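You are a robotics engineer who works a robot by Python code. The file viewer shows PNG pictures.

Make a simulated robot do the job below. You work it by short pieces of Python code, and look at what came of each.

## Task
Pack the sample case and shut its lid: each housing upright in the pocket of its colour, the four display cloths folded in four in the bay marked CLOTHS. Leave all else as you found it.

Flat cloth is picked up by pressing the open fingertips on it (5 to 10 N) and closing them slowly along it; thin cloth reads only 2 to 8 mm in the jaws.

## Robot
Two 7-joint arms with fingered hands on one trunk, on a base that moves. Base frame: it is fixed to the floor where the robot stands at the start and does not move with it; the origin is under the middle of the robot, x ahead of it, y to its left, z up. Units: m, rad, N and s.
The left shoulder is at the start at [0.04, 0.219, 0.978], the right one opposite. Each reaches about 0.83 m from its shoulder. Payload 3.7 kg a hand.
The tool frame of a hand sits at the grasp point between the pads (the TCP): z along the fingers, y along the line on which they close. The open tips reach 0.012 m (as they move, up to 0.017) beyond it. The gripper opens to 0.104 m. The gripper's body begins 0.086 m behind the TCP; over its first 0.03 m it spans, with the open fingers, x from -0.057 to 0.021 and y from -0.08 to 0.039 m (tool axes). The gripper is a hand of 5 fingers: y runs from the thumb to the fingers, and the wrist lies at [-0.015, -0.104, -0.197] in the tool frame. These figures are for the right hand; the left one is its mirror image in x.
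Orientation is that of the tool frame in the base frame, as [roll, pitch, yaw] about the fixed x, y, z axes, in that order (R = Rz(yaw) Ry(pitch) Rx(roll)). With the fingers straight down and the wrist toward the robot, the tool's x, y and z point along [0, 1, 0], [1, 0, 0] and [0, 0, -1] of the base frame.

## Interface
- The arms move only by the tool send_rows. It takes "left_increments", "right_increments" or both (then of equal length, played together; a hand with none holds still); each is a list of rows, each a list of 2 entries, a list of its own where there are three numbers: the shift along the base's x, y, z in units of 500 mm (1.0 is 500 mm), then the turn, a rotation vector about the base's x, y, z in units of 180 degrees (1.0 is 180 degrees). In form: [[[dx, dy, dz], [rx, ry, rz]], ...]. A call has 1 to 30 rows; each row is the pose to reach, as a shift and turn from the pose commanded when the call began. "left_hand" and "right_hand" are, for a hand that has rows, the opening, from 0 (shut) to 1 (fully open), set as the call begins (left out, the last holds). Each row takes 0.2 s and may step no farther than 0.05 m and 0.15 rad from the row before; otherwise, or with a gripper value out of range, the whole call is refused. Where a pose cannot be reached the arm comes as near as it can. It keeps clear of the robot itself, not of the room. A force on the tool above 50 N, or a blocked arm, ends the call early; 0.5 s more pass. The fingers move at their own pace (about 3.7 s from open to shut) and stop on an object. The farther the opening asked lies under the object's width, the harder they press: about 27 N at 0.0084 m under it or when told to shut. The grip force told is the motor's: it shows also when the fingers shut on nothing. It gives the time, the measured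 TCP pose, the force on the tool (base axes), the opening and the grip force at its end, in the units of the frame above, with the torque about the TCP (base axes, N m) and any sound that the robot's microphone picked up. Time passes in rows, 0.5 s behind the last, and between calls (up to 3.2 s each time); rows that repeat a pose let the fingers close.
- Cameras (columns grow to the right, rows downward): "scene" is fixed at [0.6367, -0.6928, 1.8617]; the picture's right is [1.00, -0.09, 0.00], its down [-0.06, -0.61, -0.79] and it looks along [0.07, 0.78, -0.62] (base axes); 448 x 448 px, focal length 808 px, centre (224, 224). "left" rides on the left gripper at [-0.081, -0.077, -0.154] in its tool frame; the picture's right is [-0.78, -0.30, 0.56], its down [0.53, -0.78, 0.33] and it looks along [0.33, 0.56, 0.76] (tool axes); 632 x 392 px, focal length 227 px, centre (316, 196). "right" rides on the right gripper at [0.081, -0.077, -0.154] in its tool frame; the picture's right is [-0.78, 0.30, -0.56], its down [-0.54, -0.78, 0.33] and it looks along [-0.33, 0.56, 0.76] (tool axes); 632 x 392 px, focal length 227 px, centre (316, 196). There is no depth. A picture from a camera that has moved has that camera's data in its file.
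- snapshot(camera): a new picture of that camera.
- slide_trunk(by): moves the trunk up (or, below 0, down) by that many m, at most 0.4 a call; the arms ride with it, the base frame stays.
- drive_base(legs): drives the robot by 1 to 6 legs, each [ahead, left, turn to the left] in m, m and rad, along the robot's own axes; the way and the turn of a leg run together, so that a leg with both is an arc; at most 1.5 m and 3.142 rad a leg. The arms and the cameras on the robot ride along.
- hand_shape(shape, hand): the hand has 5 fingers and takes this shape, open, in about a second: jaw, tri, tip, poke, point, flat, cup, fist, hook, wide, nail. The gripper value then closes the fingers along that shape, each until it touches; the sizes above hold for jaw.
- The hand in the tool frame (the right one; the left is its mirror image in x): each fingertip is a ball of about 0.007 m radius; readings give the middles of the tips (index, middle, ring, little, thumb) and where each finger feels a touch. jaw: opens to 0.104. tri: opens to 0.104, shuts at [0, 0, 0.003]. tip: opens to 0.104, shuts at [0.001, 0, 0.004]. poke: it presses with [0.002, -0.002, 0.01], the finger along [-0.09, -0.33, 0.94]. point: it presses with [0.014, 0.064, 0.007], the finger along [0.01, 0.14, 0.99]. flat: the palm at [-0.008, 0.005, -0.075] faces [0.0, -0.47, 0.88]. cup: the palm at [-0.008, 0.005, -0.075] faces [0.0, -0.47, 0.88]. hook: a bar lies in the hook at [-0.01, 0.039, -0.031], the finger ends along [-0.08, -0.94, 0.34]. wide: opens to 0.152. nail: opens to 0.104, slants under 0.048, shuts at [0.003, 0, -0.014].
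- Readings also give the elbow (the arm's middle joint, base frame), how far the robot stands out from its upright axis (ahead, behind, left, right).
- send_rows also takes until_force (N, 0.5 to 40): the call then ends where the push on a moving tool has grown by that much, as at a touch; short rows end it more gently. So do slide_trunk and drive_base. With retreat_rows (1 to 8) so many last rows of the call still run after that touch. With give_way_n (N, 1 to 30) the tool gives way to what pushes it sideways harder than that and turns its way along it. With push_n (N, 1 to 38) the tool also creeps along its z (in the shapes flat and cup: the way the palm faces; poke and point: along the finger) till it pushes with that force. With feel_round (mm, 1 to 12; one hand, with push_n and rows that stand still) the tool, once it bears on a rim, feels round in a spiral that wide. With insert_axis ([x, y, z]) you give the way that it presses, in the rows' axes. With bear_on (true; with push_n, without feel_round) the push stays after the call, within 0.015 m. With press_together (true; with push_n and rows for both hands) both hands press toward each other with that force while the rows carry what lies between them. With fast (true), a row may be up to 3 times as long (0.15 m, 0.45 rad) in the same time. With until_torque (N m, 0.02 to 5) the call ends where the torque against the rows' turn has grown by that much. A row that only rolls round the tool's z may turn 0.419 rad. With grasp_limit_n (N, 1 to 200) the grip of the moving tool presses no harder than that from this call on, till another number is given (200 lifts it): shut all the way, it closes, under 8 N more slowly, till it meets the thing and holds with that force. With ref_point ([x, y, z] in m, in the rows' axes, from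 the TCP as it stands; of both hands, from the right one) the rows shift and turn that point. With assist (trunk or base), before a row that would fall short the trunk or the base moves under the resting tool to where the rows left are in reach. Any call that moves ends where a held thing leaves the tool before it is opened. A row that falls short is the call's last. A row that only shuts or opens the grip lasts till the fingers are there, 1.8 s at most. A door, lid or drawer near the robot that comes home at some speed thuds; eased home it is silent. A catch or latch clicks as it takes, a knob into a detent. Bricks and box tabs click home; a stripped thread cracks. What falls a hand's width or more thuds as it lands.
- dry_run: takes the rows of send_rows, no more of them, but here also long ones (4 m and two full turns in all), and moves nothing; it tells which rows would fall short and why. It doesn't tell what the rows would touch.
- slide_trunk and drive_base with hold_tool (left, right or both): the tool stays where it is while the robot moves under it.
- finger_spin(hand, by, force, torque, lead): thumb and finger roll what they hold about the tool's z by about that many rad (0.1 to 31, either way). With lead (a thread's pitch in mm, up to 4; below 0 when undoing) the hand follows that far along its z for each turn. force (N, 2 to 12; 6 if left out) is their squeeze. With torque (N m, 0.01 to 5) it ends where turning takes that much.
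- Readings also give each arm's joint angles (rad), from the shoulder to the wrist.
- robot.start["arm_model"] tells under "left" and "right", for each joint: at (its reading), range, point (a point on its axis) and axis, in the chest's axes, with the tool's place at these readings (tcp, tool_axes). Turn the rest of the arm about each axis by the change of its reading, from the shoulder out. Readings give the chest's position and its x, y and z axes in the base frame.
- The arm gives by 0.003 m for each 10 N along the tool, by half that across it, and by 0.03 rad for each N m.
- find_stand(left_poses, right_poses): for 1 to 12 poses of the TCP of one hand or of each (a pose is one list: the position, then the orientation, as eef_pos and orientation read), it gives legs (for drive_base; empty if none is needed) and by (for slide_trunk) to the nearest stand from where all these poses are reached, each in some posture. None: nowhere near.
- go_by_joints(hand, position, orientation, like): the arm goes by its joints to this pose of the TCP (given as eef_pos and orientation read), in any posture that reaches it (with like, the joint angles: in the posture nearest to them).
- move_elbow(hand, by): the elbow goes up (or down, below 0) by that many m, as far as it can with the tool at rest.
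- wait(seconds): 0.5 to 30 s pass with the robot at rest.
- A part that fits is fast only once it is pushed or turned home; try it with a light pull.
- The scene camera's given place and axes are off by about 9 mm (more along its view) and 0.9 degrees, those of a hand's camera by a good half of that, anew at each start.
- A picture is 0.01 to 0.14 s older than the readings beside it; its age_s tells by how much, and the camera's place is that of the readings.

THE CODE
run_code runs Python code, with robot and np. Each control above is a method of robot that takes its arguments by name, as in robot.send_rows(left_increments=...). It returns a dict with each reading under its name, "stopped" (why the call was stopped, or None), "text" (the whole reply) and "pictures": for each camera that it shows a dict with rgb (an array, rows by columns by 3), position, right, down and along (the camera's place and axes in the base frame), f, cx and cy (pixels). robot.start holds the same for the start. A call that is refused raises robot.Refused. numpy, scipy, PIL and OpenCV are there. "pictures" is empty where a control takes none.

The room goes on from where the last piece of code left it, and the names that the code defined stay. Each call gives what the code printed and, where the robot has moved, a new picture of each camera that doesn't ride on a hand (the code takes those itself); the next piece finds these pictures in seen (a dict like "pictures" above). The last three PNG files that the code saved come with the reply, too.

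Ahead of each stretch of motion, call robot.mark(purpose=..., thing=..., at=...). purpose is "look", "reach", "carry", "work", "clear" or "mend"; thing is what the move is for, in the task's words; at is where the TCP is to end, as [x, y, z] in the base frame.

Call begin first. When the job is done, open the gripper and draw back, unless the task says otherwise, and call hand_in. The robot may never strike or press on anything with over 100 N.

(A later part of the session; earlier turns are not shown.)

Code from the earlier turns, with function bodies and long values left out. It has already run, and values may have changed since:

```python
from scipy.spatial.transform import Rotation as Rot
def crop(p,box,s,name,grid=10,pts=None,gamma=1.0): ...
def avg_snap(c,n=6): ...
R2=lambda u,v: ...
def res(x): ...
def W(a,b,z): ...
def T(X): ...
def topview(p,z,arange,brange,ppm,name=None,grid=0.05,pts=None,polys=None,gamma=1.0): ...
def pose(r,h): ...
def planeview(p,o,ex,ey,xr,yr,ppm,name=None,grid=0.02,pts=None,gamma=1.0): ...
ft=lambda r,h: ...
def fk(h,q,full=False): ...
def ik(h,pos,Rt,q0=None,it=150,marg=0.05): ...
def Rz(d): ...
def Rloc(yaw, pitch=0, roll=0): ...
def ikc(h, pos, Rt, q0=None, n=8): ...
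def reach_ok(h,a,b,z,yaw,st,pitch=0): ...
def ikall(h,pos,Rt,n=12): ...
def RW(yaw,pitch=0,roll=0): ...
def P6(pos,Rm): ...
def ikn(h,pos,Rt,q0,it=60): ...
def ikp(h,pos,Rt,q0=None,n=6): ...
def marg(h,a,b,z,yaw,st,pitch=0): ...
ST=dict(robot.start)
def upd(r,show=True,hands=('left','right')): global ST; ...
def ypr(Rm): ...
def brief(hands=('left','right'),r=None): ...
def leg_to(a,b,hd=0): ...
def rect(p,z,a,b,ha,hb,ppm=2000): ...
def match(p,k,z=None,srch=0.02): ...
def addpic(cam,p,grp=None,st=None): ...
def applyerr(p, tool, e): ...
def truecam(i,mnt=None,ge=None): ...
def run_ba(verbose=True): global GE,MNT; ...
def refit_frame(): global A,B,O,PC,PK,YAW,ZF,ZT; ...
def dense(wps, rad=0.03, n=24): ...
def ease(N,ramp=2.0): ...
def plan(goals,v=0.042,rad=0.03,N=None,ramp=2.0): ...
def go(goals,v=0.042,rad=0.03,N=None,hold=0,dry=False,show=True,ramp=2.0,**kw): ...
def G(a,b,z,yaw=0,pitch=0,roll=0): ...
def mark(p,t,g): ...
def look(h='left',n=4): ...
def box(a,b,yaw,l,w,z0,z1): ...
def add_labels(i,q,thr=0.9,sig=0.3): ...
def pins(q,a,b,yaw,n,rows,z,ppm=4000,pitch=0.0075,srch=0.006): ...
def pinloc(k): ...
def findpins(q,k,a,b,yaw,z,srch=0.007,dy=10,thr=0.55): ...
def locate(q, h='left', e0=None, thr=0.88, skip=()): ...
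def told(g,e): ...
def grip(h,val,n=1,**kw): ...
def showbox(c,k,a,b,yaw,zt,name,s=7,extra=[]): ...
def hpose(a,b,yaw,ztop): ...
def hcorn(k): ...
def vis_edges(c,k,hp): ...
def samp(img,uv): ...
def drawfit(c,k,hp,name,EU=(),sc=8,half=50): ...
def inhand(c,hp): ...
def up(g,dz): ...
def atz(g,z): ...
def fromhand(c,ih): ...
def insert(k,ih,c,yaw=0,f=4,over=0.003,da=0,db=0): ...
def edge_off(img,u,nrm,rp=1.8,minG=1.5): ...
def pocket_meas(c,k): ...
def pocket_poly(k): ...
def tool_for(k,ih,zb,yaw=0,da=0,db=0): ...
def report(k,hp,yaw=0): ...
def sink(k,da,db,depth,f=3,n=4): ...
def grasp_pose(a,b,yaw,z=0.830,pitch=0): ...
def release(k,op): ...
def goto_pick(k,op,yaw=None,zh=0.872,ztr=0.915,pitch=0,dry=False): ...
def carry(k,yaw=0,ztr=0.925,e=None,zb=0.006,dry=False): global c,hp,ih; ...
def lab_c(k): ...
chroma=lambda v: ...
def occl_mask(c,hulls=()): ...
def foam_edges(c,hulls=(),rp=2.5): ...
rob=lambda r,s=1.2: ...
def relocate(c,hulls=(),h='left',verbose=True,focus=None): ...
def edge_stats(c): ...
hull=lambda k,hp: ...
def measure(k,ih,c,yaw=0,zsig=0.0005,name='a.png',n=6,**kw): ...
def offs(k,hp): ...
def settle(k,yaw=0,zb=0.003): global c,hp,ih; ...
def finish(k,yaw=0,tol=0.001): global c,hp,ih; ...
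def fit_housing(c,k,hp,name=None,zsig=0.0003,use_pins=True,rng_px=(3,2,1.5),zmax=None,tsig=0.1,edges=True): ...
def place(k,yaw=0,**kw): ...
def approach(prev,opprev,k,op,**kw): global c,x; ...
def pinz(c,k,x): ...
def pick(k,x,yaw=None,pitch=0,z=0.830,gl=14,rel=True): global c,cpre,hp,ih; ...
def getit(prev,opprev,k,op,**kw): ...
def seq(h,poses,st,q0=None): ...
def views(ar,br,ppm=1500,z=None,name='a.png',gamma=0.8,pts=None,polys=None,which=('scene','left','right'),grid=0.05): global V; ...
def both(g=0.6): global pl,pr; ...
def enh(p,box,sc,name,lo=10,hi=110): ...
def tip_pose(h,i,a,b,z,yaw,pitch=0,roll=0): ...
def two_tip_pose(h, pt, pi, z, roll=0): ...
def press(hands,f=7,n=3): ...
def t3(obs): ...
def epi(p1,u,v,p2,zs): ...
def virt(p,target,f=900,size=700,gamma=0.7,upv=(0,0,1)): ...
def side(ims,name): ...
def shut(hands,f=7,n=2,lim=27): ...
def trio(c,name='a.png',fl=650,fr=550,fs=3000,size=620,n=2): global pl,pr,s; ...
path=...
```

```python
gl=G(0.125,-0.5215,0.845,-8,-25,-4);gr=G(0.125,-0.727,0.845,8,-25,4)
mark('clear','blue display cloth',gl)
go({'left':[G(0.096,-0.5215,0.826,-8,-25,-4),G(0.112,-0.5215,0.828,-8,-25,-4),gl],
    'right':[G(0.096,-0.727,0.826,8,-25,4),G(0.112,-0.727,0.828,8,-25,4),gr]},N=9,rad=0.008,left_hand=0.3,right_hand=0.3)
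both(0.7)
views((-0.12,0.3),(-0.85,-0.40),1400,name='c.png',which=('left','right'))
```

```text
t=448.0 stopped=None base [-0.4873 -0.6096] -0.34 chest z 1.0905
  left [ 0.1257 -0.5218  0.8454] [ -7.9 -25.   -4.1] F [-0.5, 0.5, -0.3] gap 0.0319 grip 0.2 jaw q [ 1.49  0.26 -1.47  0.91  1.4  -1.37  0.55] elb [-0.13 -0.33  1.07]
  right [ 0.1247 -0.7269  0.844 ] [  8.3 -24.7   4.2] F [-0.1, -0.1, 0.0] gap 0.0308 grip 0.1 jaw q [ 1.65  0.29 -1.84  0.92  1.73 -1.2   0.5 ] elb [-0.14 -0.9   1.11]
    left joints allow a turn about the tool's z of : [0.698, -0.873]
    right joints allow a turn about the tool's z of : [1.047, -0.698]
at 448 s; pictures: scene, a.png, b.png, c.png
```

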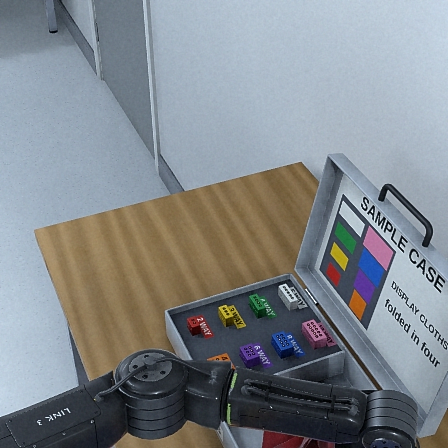

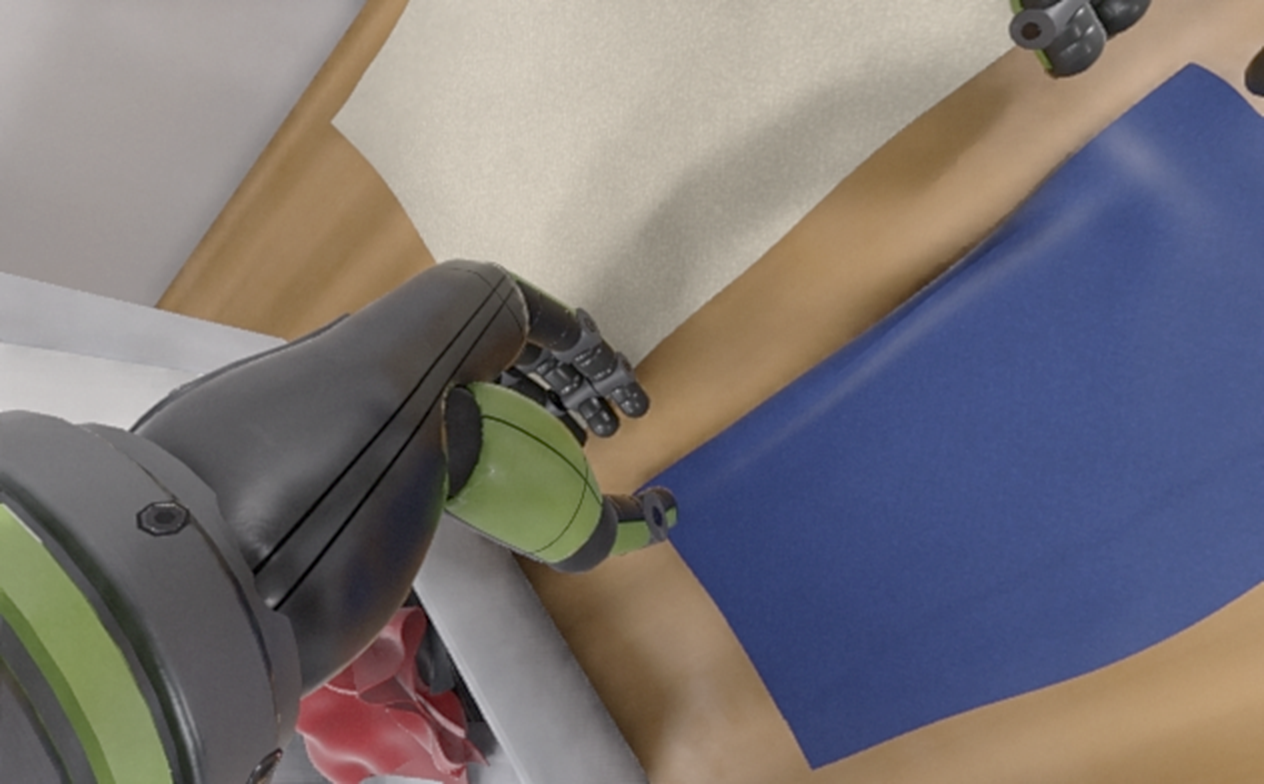

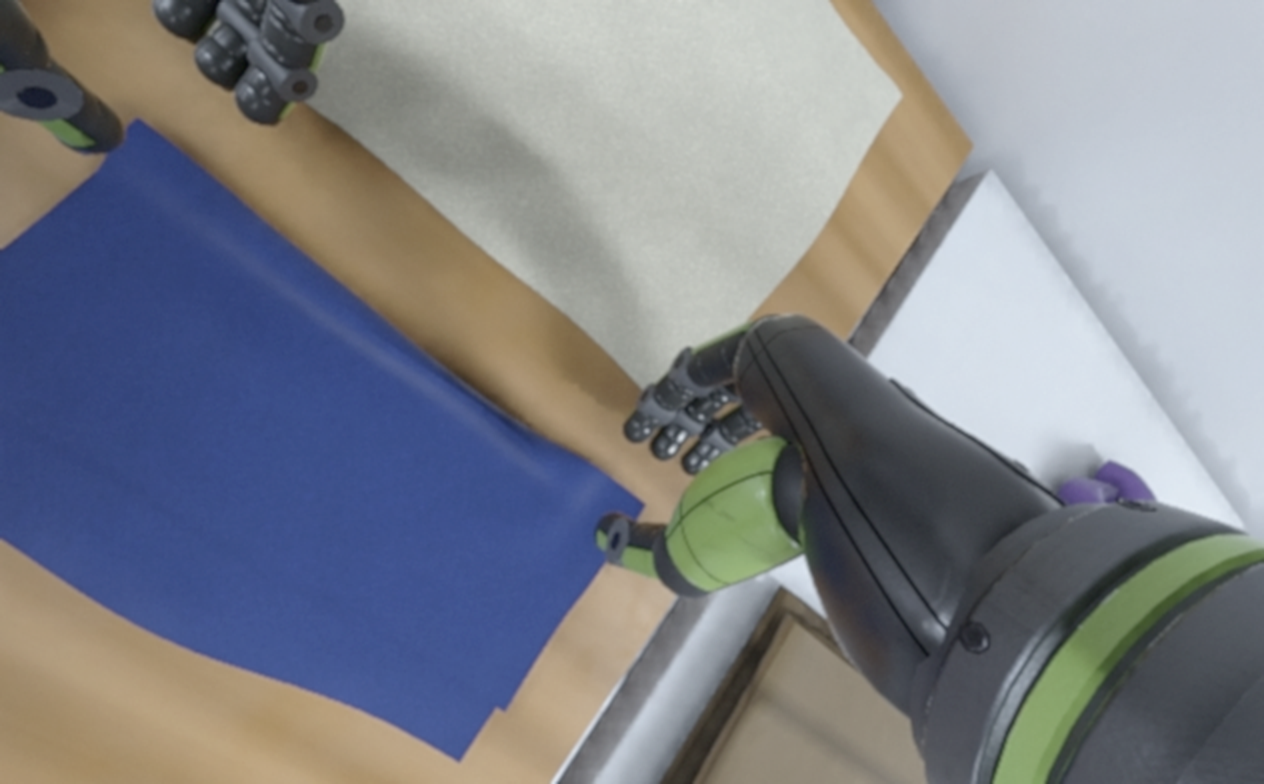

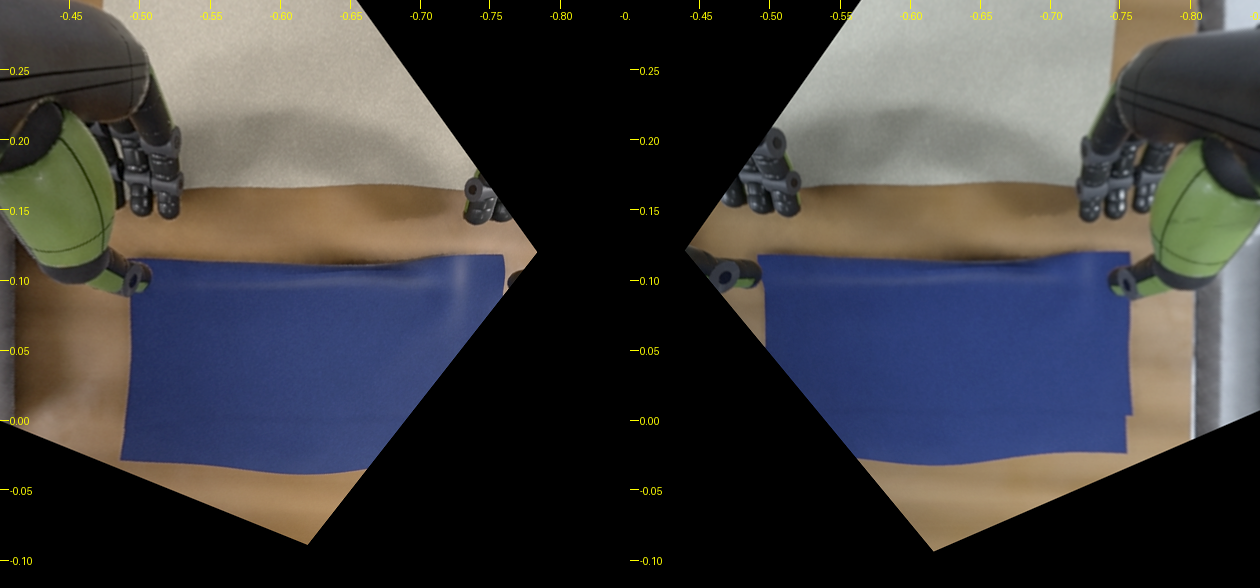

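```python
for aL,aR in ((0.012,0.098),(0.012,0.105),(0.015,0.095)):
    gl=G(aL,-0.625,0.8145,-90);gr=G(aR,-0.625,0.8145,90)
    print(aL,aR)
    go({'left':[G(0.07,-0.55,0.875,-45,-10),up(gl,0.04),gl],'right':[G(0.125,-0.70,0.875,50,-10),up(gr,0.04),gr]},dry=True,left_hand=0.6,right_hand=0.6)
```

```text
0.012 0.098
15 rows: every row is in reach
left fingertips at the last pose, as now bent (base frame): [[0.828, -0.28, 0.811], [0.844, -0.276, 0.81], [0.859, -0.272, 0.814], [0.875, -0.269, 0.826], [0.82, -0.235, 0.811]]
right fingertips at the last pose, as now bent (base frame): [[0.897, -0.212, 0.811], [0.914, -0.207, 0.812], [0.93, -0.202, 0.815], [0.944, -0.196, 0.828], [0.917, -0.255, 0.813]]
0.012 0.105
15 rows: every row is in reach
left fingertips at the last pose, as now bent (base frame): [[0.828, -0.28, 0.811], [0.844, -0.276, 0.81], [0.859, -0.272, 0.814], [0.875, -0.269, 0.826], [0.82, -0.235, 0.811]]
right fingertips at the last pose, as now bent (base frame): [[0.904, -0.21, 0.811], [0.92, -0.205, 0.812], [0.937, -0.2, 0.815], [0.95, -0.193, 0.828], [0.924, -0.253, 0.813]]
0.015 0.095
15 rows: every row is in reach
left fingertips at the last pose, as now bent (base frame): [[0.83, -0.28, 0.811], [0.847, -0.275, 0.81], [0.862, -0.271, 0.814], [0.878, -0.268, 0.826], [0.823, -0.234, 0.811]]
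right fingertips at the last pose, as now bent (base frame): [[0.895, -0.213, 0.811], [0.911, -0.208, 0.812], [0.927, -0.203, 0.815], [0.941, -0.196, 0.828], [0.914, -0.256, 0.813]]
at 448 s; pictures: scene
```

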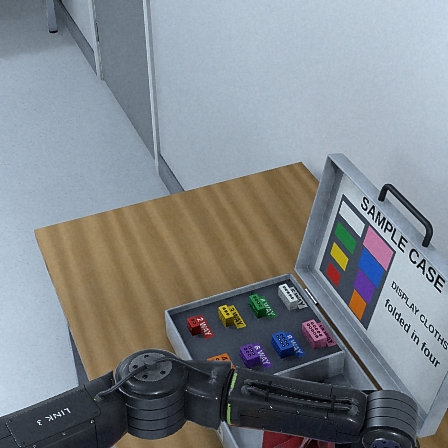

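```python
from scipy.spatial import cKDTree
def _box(x,y,z,s=0.006):
    g=np.meshgrid(*[np.linspace(r[0],r[1],max(2,int((r[1]-r[0])/s)+1)) for r in(x,y,z)],indexing='ij')
    return np.stack([q.ravel() for q in g],1)
def _sph(c,r):
    p=_box((-r,r),(-r,r),(-r,r));p=p[np.linalg.norm(p,axis=1)<=r];return p+c
HM=np.vstack([_box((-0.052,0.016),(0.02,0.070),(-0.10,0.011)),_box((-0.015,0.02),(-0.06,-0.02),(-0.10,0.011)),
 _box((-0.058,0.024),(-0.08,0.04),(-0.129,-0.07)),_sph([-0.015,-0.06,-0.15],0.047),_sph([-0.015,-0.104,-0.197],0.05),_sph([0.085,-0.084,-0.163],0.032)])
HMs={'right':HM,'left':HM*[-1,1,1]}
def hgap(pL,pR):
    a=pL[0]+HMs['left']@pL[1].T;b=pR[0]+HMs['right']@pR[1].T
    return cKDTree(a).query(b)[0].min()
def rowposes(goals,**kw):
    rows=plan(goals,**kw);o={}
    for h in goals:
        p,Rm=pose(ST,h)
        o[h]=[(p+np.array(r[0])*0.5,Rot.from_rotvec(np.array(r[1])*np.pi).as_matrix()@Rm) for r in rows[h+'_increments']]
    return o
def clear2(goals,**kw):
    o=rowposes(goals,**kw);print([round(hgap(l,r)*1000) for l,r in zip(o['left'],o['right'])])
gl=G(0.007,-0.625,0.8145,-90);gr=G(0.098,-0.625,0.8145,90)
goals={'left':[G(0.035,-0.535,0.87,-45,-8),G(0.0,-0.60,0.865,-85),up(gl,0.03),gl],'right':[G(0.135,-0.715,0.87,45,-8),G(0.118,-0.65,0.865,85),up(gr,0.03),gr]}
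clear2(goals)
go(goals,dry=True,left_hand=0.6,right_hand=0.6);
```

```text
[2, 9, 22, 41, 64, 86, 85, 67, 44, 28, 25, 29, 17, 9, 9]
15 rows: every row is in reach
left fingertips at the last pose, as now bent (base frame): [[0.823, -0.282, 0.811], [0.839, -0.278, 0.81], [0.855, -0.273, 0.814], [0.871, -0.27, 0.826], [0.815, -0.236, 0.811]]
right fingertips at the last pose, as now bent (base frame): [[0.897, -0.212, 0.811], [0.914, -0.207, 0.812], [0.93, -0.202, 0.815], [0.944, -0.196, 0.828], [0.917, -0.255, 0.813]]
at 448 s; pictures: scene
```

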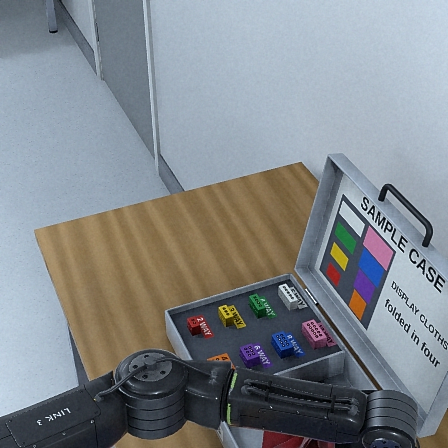

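```python
mark('reach','blue display cloth',gr)
go(goals,left_hand=0.6,right_hand=0.6)
both(0.7)
views((-0.12,0.3),(-0.85,-0.40),1400,name='c.png',which=('left','right'))
```

```text
t=451.6 stopped=None base [-0.4873 -0.6096] -0.34 chest z 1.0894
  left [ 0.0057 -0.6244  0.8146] [-89.9  -0.3   0.3] F [-0.4, -0.2, -0.2] gap 0.0634 grip 0.0 jaw q [ 1.29  0.42 -1.39  1.45  1.67 -1.07 -0.65] elb [-0.15 -0.28  1.01]
  right [ 0.0978 -0.6254  0.8152] [90.  -0.2  0.1] F [0.1, -0.1, 0.2] gap 0.0612 grip 0.0 jaw q [ 1.4   0.22 -1.5   0.86  1.98 -1.15 -1.09] elb [-0.14 -0.88  1.04]
    left joints allow a turn about the tool's z of : [1.222, -2.967]
    right joints allow a turn about the tool's z of : [1.745, -0.349]
at 452 s; pictures: scene, a.png, b.png, c.png
```

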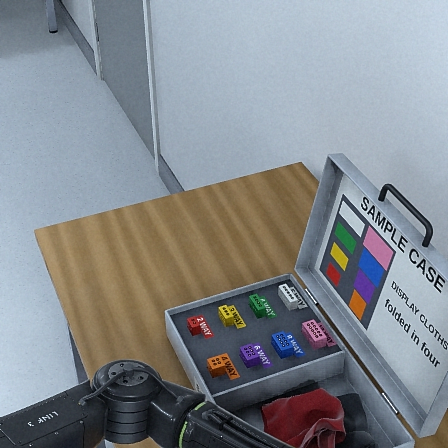

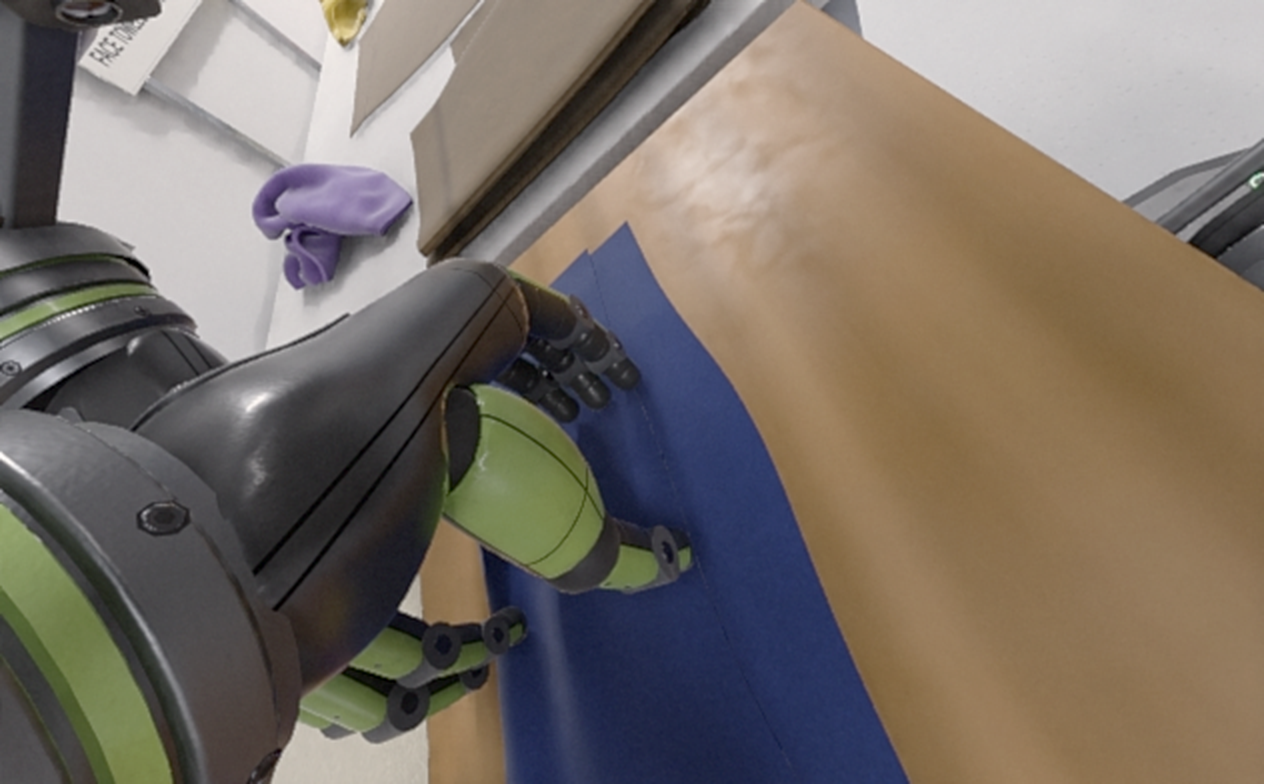

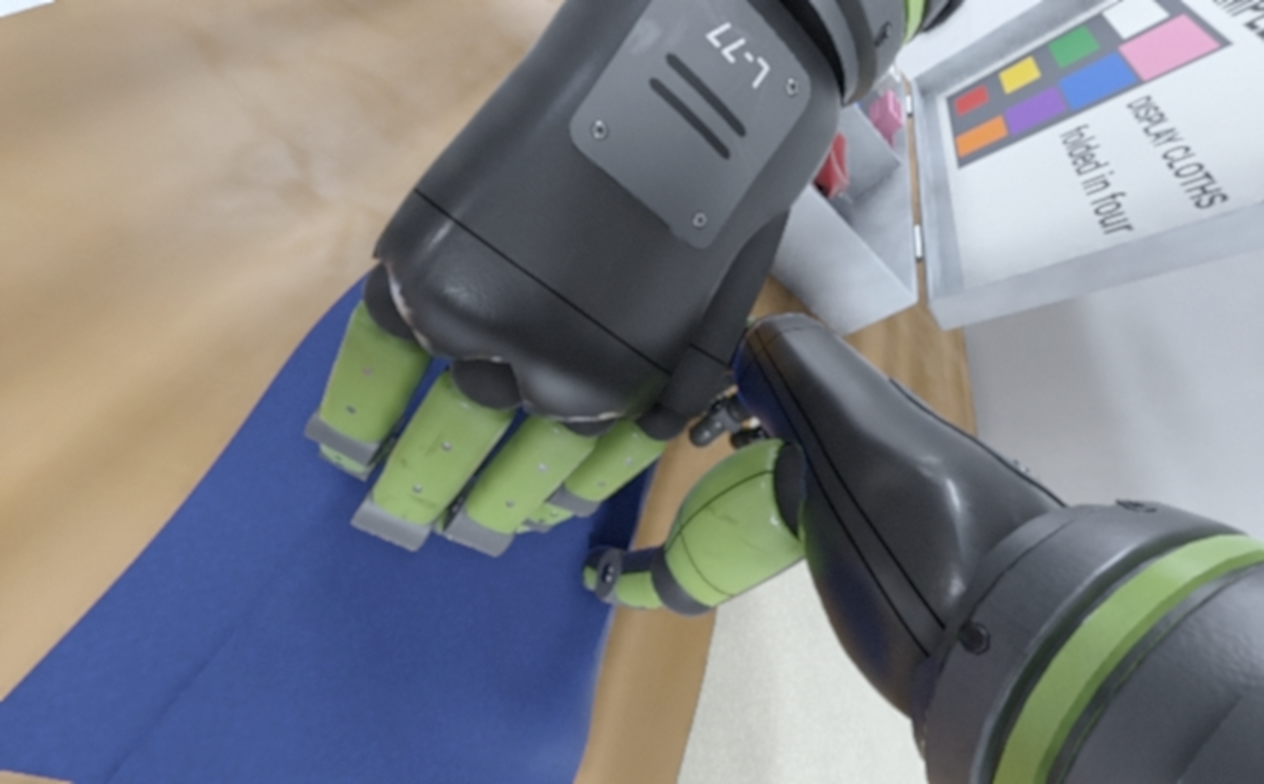

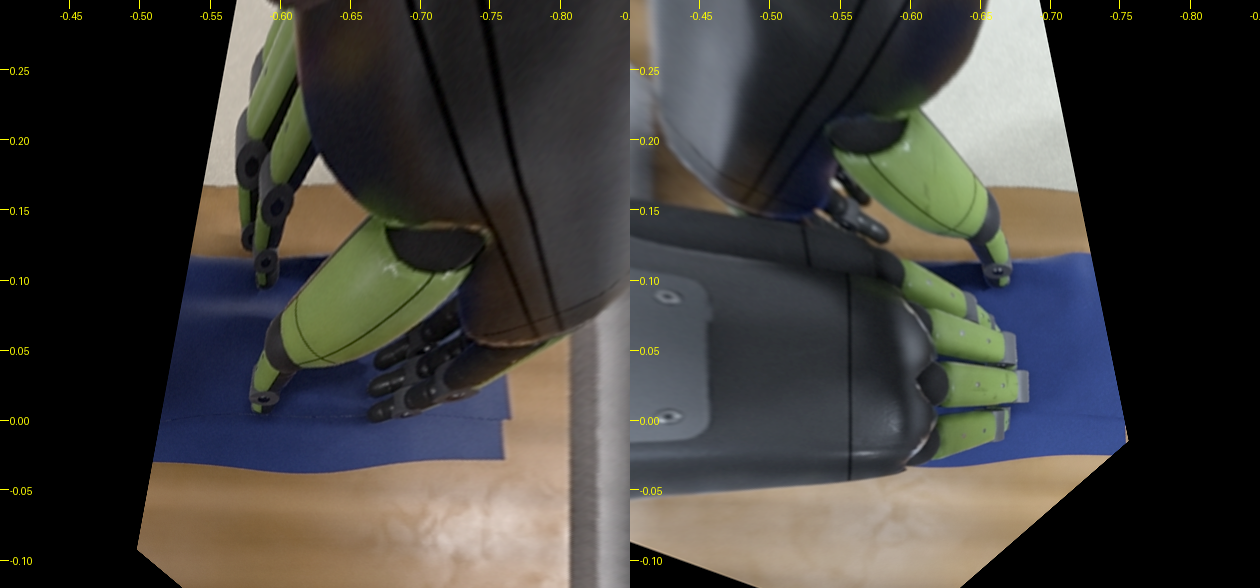

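```python
mark('work','blue display cloth',G(0.012,-0.625,0.811,-90))
dl=(W(0.0065,0,0)-W(0,0,0))/0.5;dr=(W(0.0015,0,0)-W(0,0,0))/0.5
upd(robot.send_rows(left_increments=[[dl.tolist(),[0,0,0]]]*4,right_increments=[[dr.tolist(),[0,0,0]]]*4,push_n=6.5))
shut(['left','right'],6.5,lim=16)
both(0.7)
```

```text
t=452.9 stopped=None base [-0.4873 -0.6096] -0.34 chest z 1.0896
  left [ 0.0125 -0.6254  0.8128] [-89.9   0.1   0.4] F [-1.8, 0.5, 7.0] gap 0.0623 grip 0.1 jaw q [ 1.28  0.4  -1.38  1.41  1.68 -1.07 -0.68] elb [-0.15 -0.29  1.01]
  right [ 0.0994 -0.6241  0.8104] [90.   0.1  0. ] F [-1.3, -0.7, 6.2] gap 0.0614 grip 0.0 jaw q [ 1.39  0.21 -1.49  0.83  1.98 -1.15 -1.11] elb [-0.14 -0.88  1.04]
    left_mean force : [-1.05, 0.08, 5.66]
    right_mean force : [-0.77, -0.39, 3.84]
    left joints allow a turn about the tool's z of : [1.222, -2.967]
    right joints allow a turn about the tool's z of : [1.571, -0.349]
t=456.8 stopped=None base [-0.4873 -0.6096] -0.34 chest z 1.0895
  left [ 0.0124 -0.6248  0.814 ] [-89.9  -0.2   0.4] F [-1.2, 0.3, 6.2] gap 0.0 grip 16.4 jaw q [ 1.28  0.4  -1.38  1.41  1.68 -1.07 -0.68] elb [-0.15 -0.29  1.01]
  right [ 0.0996 -0.6238  0.8099] [90.  -0.1 -0.1] F [0.7, 0.5, 6.5] gap 0.0 grip 16.3 jaw q [ 1.39  0.21 -1.49  0.83  1.98 -1.14 -1.11] elb [-0.14 -0.88  1.04]
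    left_mean force : [-1.4, 0.28, 6.21]
    right_mean force : [0.24, 0.03, 5.9]
    left joints allow a turn about the tool's z of : [1.396, -2.967]
    right joints allow a turn about the tool's z of : [1.571, -0.349]
left tips [-0.0028, 0.0052, 0.005] [0.0117, 0.0044, 0.0036] thumb [0.0031, -0.009, 0.0037]
right tips [0.0095, -0.0017, 0.0027] [-0.011, -0.0022, 0.0031] thumb [0.001, -0.0156, 0.0013]
at 457 s; pictures: scene, a.png, b.png
```

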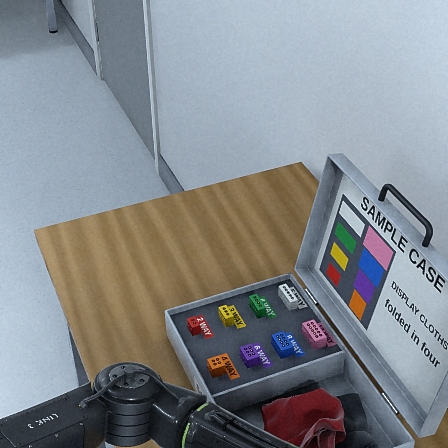

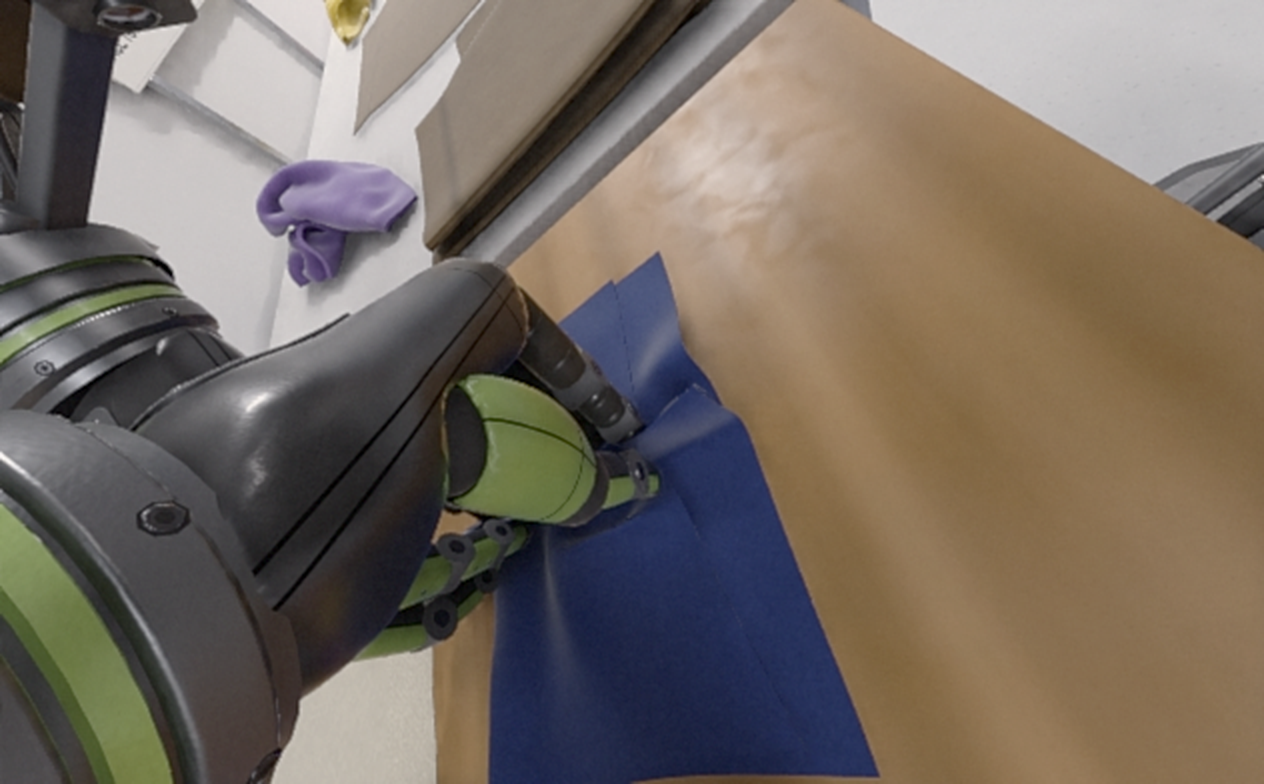

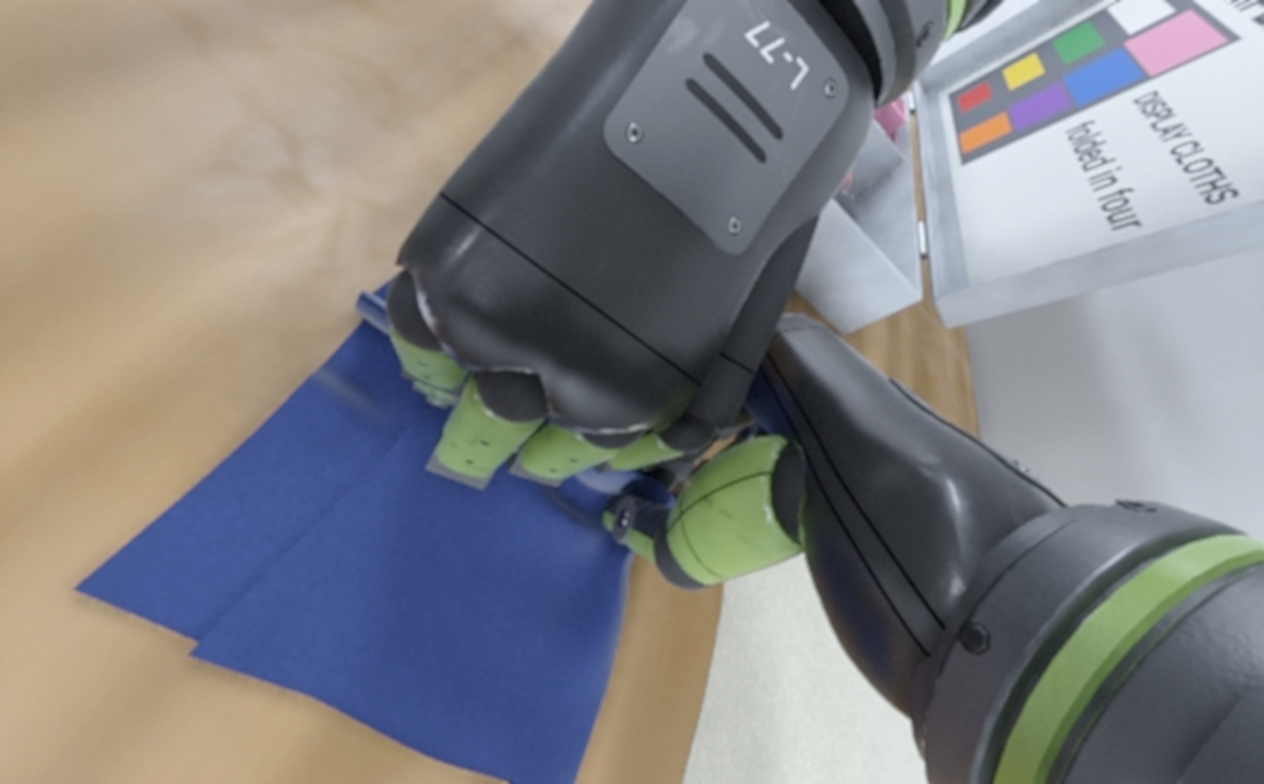

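```python
gl=G(0.013,-0.625,0.955,-90);gr=G(0.099,-0.625,0.955,90)
mark('work','blue display cloth',gr)
go({'left':[gl],'right':[gr]},v=0.018)
both(0.7)
for h in('left','right'):print(ST[h+'_fingertips'])
```

```text
t=459.5 stopped=None base [-0.4873 -0.6096] -0.34 chest z 1.0901
  left [ 0.0133 -0.6249  0.9515] [-90.2   0.   -0.3] F [-0.1, 0.4, -0.3] gap 0.0 grip 15.9 jaw q [ 1.51  0.39 -1.28  1.42  1.81 -1.28 -0.57] elb [-0.14 -0.29  1.08]
  right [ 0.0994 -0.6261  0.9506] [89.9 -0.   0.2] F [-0.6, 0.1, -0.8] gap 0.0 grip 15.9 jaw q [ 1.62  0.23 -1.42  0.87  2.03 -1.34 -0.96] elb [-0.13 -0.89  1.11]
    left joints allow a turn about the tool's z of : [1.222, -2.967]
    right joints allow a turn about the tool's z of : [1.745, -0.349]
[[-0.0028, 0.0052, 0.005], [0.0117, 0.0044, 0.0036], [0.0263, -0.0001, -0.0003], [0.0424, 0.0031, -0.0122], [0.0031, -0.009, 0.0037]]
[[0.0085, -0.0009, 0.0032], [-0.0104, 0.0003, 0.0039], [-0.0279, -0.0004, 0.0002], [-0.0427, 0.0021, -0.0132], [0.0008, -0.0152, 0.0022]]
at 460 s; pictures: scene, a.png, b.png
```

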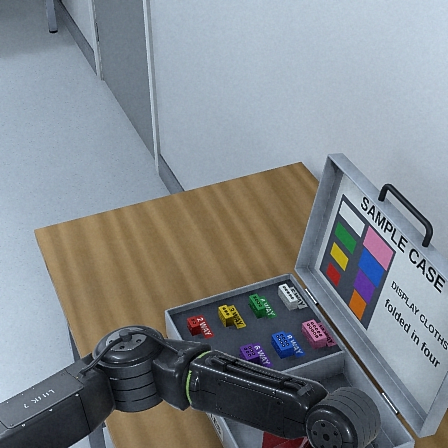

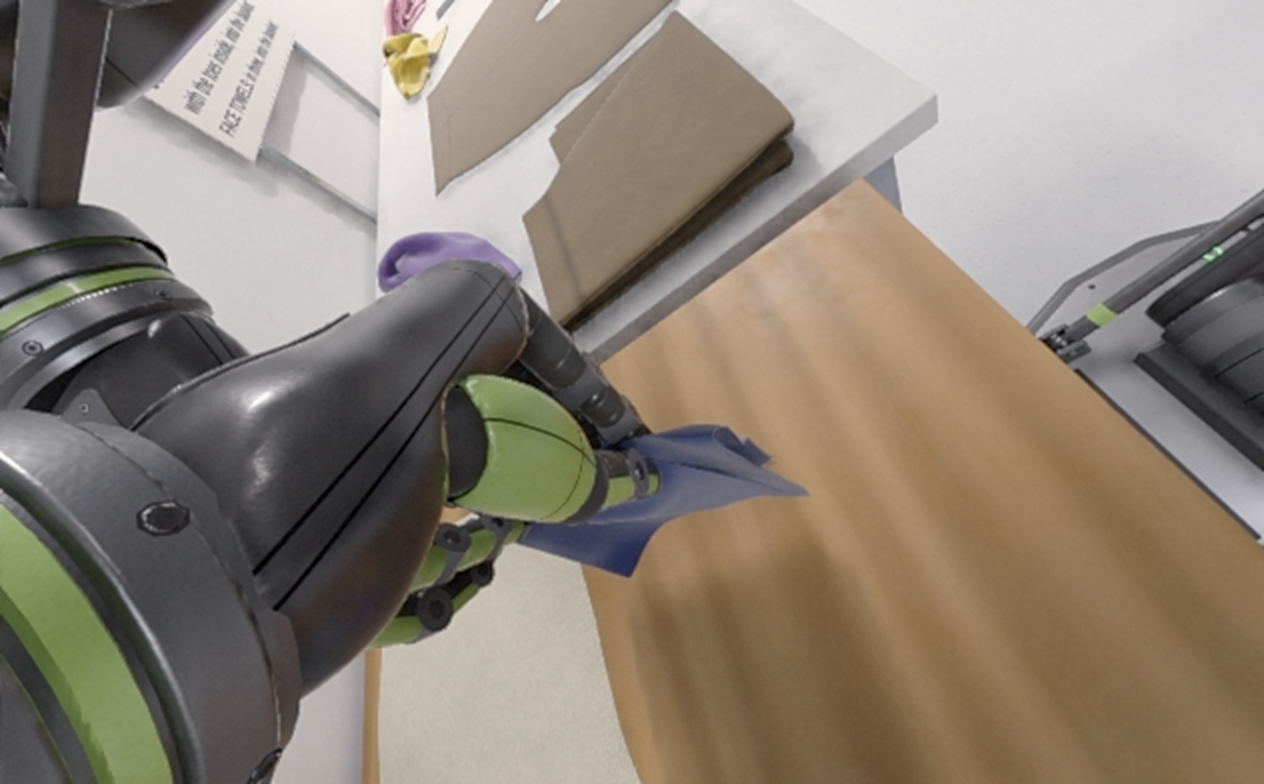

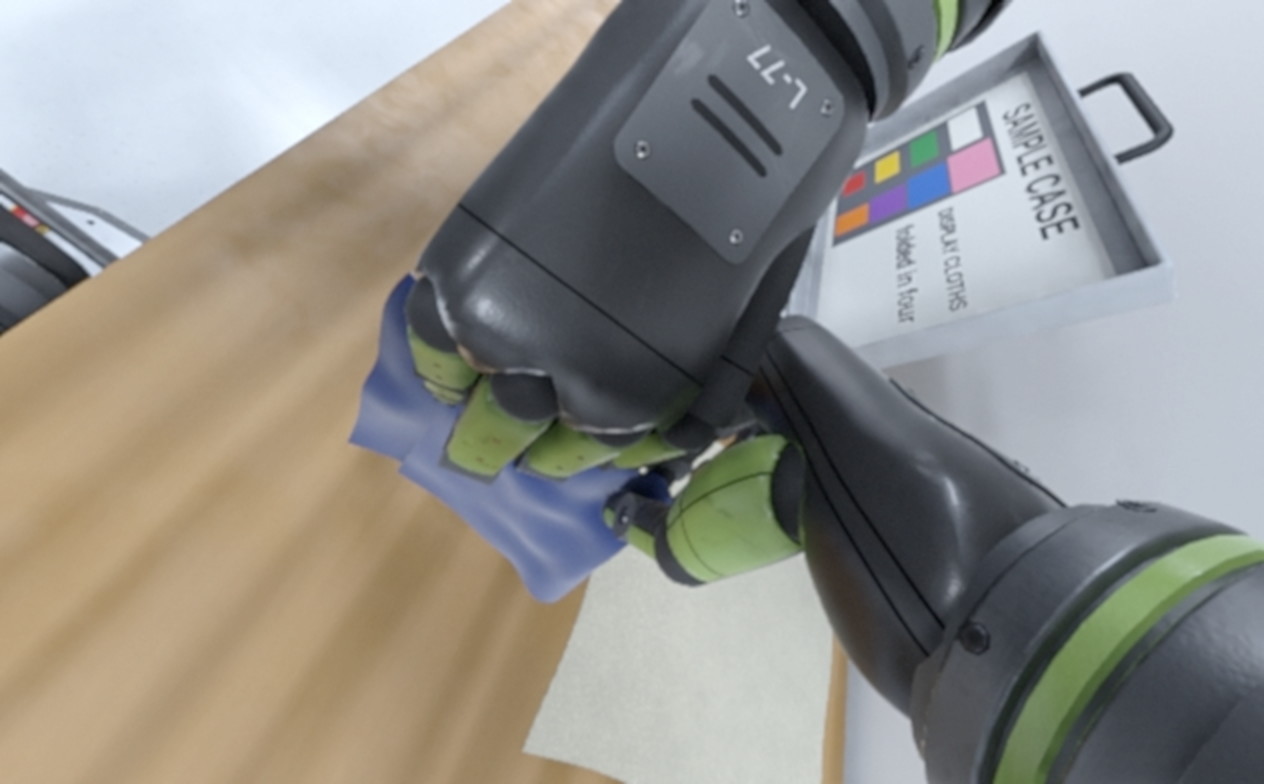

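```python
for st in [(-0.432,-0.44,1.09),(-0.432,-0.42,1.09),(-0.42,-0.44,1.09),(-0.42,-0.40,1.09),(-0.41,-0.44,1.09)]:
    P_=[(-0.455,0.95),(-0.41,0.925),(-0.35,0.905),(-0.29,0.875),(-0.26,0.86),(-0.24,0.865),(-0.24,0.95)]
    print(st,'L',seq('left',[(0.068,b,z,-90) for b,z in P_],st))
    print(st,'R',seq('right',[(0.154,b,z,90) for b,z in P_],st))
print(ST['robot stands out'] if 'robot stands out' in ST else [k for k in ST if 'stand' in k])
```

```text
(-0.432, -0.44, 1.09) L  0.79(2) 0.81(6) 0.80(6) 0.78(6) 0.77(6) 0.74(6) 0.62(6)
(-0.432, -0.44, 1.09) R  0.62(2) 0.51(2) 0.31(2) XX23(2) XX58(2) XX82(2) XX78(2)
(-0.432, -0.42, 1.09) L  0.73(2) 0.83(6) 0.81(6) 0.80(6) 0.79(6) 0.76(6) 0.64(6)
(-0.432, -0.42, 1.09) R  0.65(6) 0.57(2) 0.39(2) XX3(4) XX18(2) XX58(2) XX40(2)
(-0.42, -0.44, 1.09) L  0.80(6) 0.83(6) 0.81(6) 0.79(6) 0.78(6) 0.75(6) 0.63(6)
(-0.42, -0.44, 1.09) R  0.67(2) 0.56(2) 0.37(2) 0.05(2) XX41(2) XX67(2) XX80(2)
(-0.42, -0.4, 1.09) L  0.70(2) 0.83(2) 0.84(6) 0.83(6) 0.82(6) 0.79(6) 0.67(6)
(-0.42, -0.4, 1.09) R  0.66(6) 0.66(2) 0.50(2) 0.30(2) 0.14(2) XX13(2) XX19(2)
(-0.41, -0.44, 1.09) L  0.81(6) 0.84(6) 0.82(6) 0.81(6) 0.79(6) 0.76(6) 0.64(6)
(-0.41, -0.44, 1.09) R  0.70(2) 0.59(2) 0.42(2) 0.18(2) XX58(4) XX87(2) XX57(2)
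['stands out']
at 460 s; pictures: none, as the robot has not moved
```

```python
print(ST['stands out'])
for st in [(-0.42,-0.36,1.09),(-0.42,-0.37,1.09),(-0.415,-0.38,1.09),(-0.42,-0.35,1.09),(-0.42,-0.37,1.06)]:
    P_=[(-0.39,0.95),(-0.38,0.92),(-0.34,0.90),(-0.29,0.875),(-0.26,0.86),(-0.24,0.865),(-0.24,0.95)]
    print(st,'L',seq('left',[(0.068,b,z,-90) for b,z in P_],st))
    print(st,'R',seq('right',[(0.154,b,z,90) for b,z in P_],st))
sc=look('scene',4) if False else avg_snap('scene',4)
crop(sc,(200,340,448,448),5,'a.png')
```

```text
[0.65, 0.38, 0.4, 0.34]
(-0.42, -0.36, 1.09) L  0.77(2) 0.81(2) 0.87(6) 0.87(6) 0.86(6) 0.83(6) 0.71(6)
(-0.42, -0.36, 1.09) R  0.68(6) 0.69(2) 0.59(2) 0.44(2) 0.33(2) 0.25(2) 0.24(2)
(-0.42, -0.37, 1.09) L  0.80(2) 0.83(2) 0.86(6) 0.86(6) 0.85(6) 0.82(6) 0.70(6)
(-0.42, -0.37, 1.09) R  0.68(2) 0.66(2) 0.56(2) 0.41(2) 0.29(2) 0.20(2) 0.18(2)
(-0.415, -0.38, 1.09) L  0.80(6) 0.86(6) 0.86(6) 0.86(6) 0.85(6) 0.82(6) 0.70(6)
(-0.415, -0.38, 1.09) R  0.67(2) 0.66(2) 0.55(2) 0.40(2) 0.28(2) 0.19(2) 0.17(2)
(-0.42, -0.35, 1.09) L  0.74(2) 0.78(2) 0.88(6) 0.87(6) 0.87(6) 0.84(6) 0.72(6)
(-0.42, -0.35, 1.09) R  0.67(6) 0.71(2) 0.61(2) 0.47(2) 0.37(2) 0.30(2) 0.28(2)
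(-0.42, -0.37, 1.06) L  0.77(6) 0.82(6) 0.83(6) 0.82(6) 0.81(6) 0.79(6) 0.66(6)
(-0.42, -0.37, 1.06) R  0.64(6) 0.66(2) 0.56(2) 0.41(2) 0.30(2) 0.21(2) 0.14(2)
at 460 s; pictures: a.png
```

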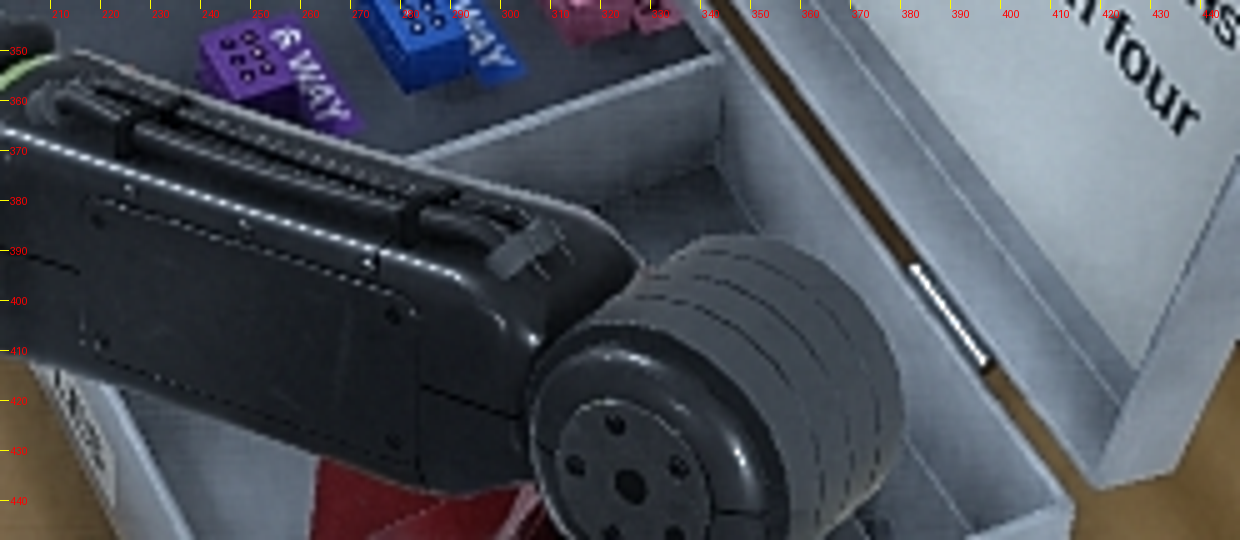

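```python
mark('carry','blue display cloth',G(0.161,-0.386,0.951,90))
upd(robot.drive_base(legs=[leg_to(-0.425,-0.37)]))
both(0.7)
```

```text
t=462.2 stopped=None base [-0.4211 -0.3749] -0.11 chest z 1.0903
  left [ 0.0771 -0.384   0.9513] [-89.8   0.   -0.4] F [0.2, -0.2, -0.1] gap 0.0 grip 16.4 jaw q [ 1.51  0.39 -1.28  1.42  1.81 -1.28 -0.57] elb [-0.08 -0.05  1.08]
  right [ 0.1626 -0.3852  0.9502] [90.3 -0.1  0.2] F [-0.7, 0.6, -0.5] gap 0.0 grip 15.4 jaw q [ 1.62  0.23 -1.43  0.87  2.03 -1.34 -0.96] elb [-0.07 -0.65  1.11]
at 462 s; pictures: scene, a.png, b.png
```

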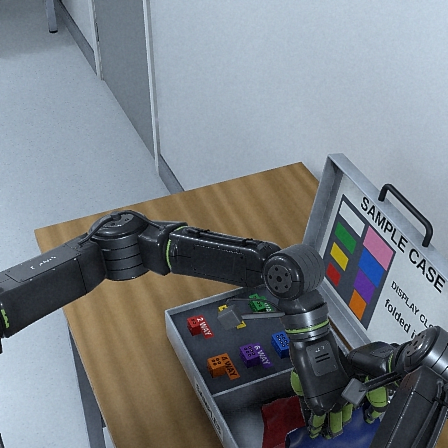

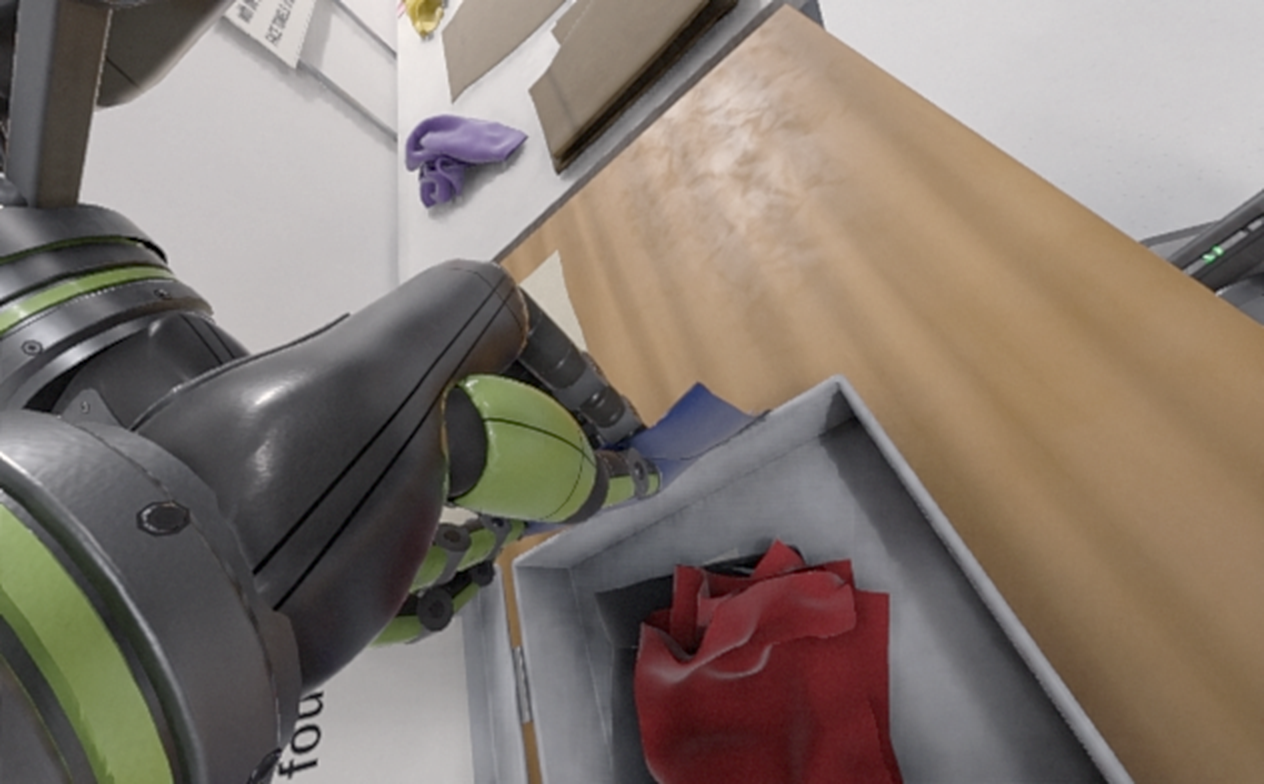

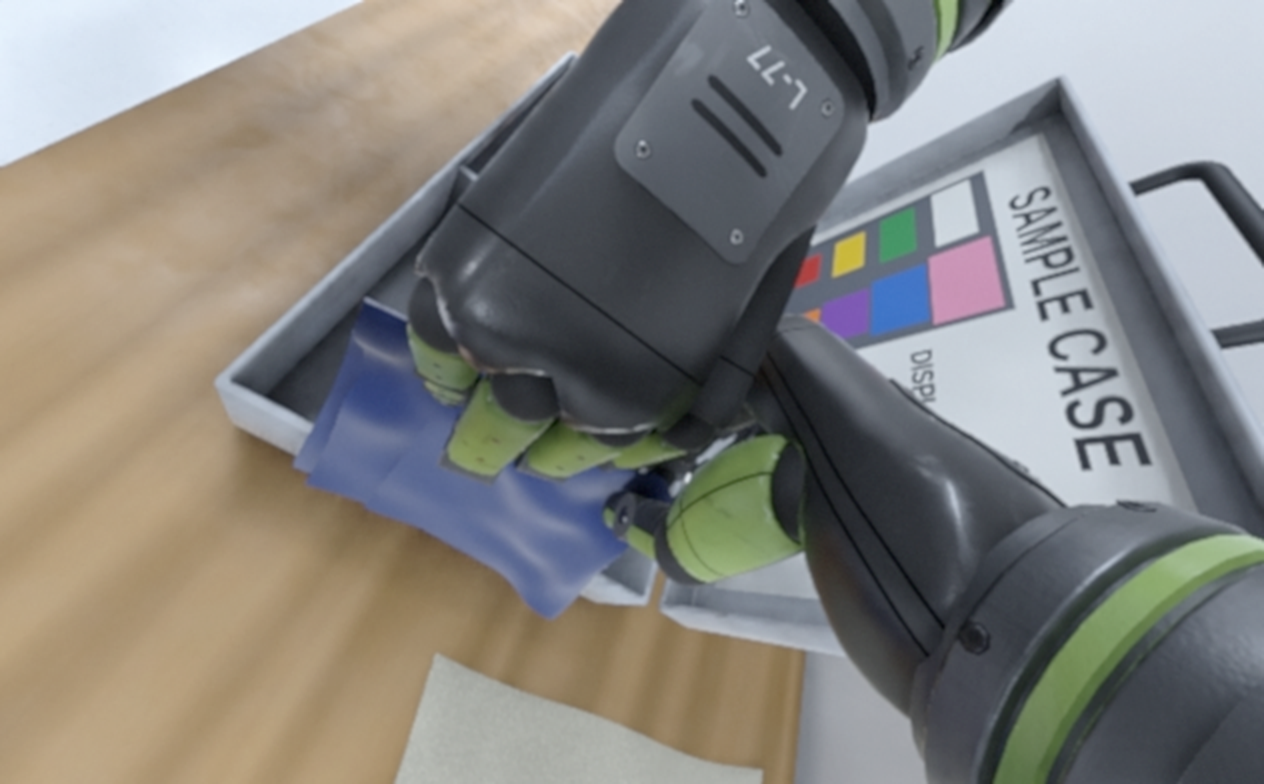

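```python
aL,aR=0.074,0.160
path=[(-0.368,0.915),(-0.33,0.888),(-0.29,0.872),(-0.262,0.862)]
mark('carry','blue display cloth',G(aR,-0.262,0.862,90))
go({'left':[G(aL,b,z,-90) for b,z in path],'right':[G(aR,b,z,90) for b,z in path]},v=0.016,rad=0.02)
both(0.7)
```

```text
t=465.3 stopped=None base [-0.4211 -0.3749] -0.11 chest z 1.0893
  left [ 0.0737 -0.2625  0.8616] [-90.2   0.3   0.1] F [0.1, -0.1, -0.3] gap 0.0 grip 16.0 jaw q [ 1.31  0.7  -1.26  1.53  1.83 -1.23 -0.84] elb [-0.13  0.03  1.03]
  right [ 0.1596 -0.2621  0.8613] [89.9  0.2  0.1] F [-0.6, 0.0, -0.5] gap 0.0 grip 15.8 jaw q [ 1.48 -0.13 -1.42  0.55  1.92 -1.19 -1.01] elb [-0.07 -0.53  1.06]
    left joints allow a turn about the tool's z of : [1.222, -2.967]
    right joints allow a turn about the tool's z of : [1.745, 0.0]
at 465 s; pictures: scene, a.png, b.png
```

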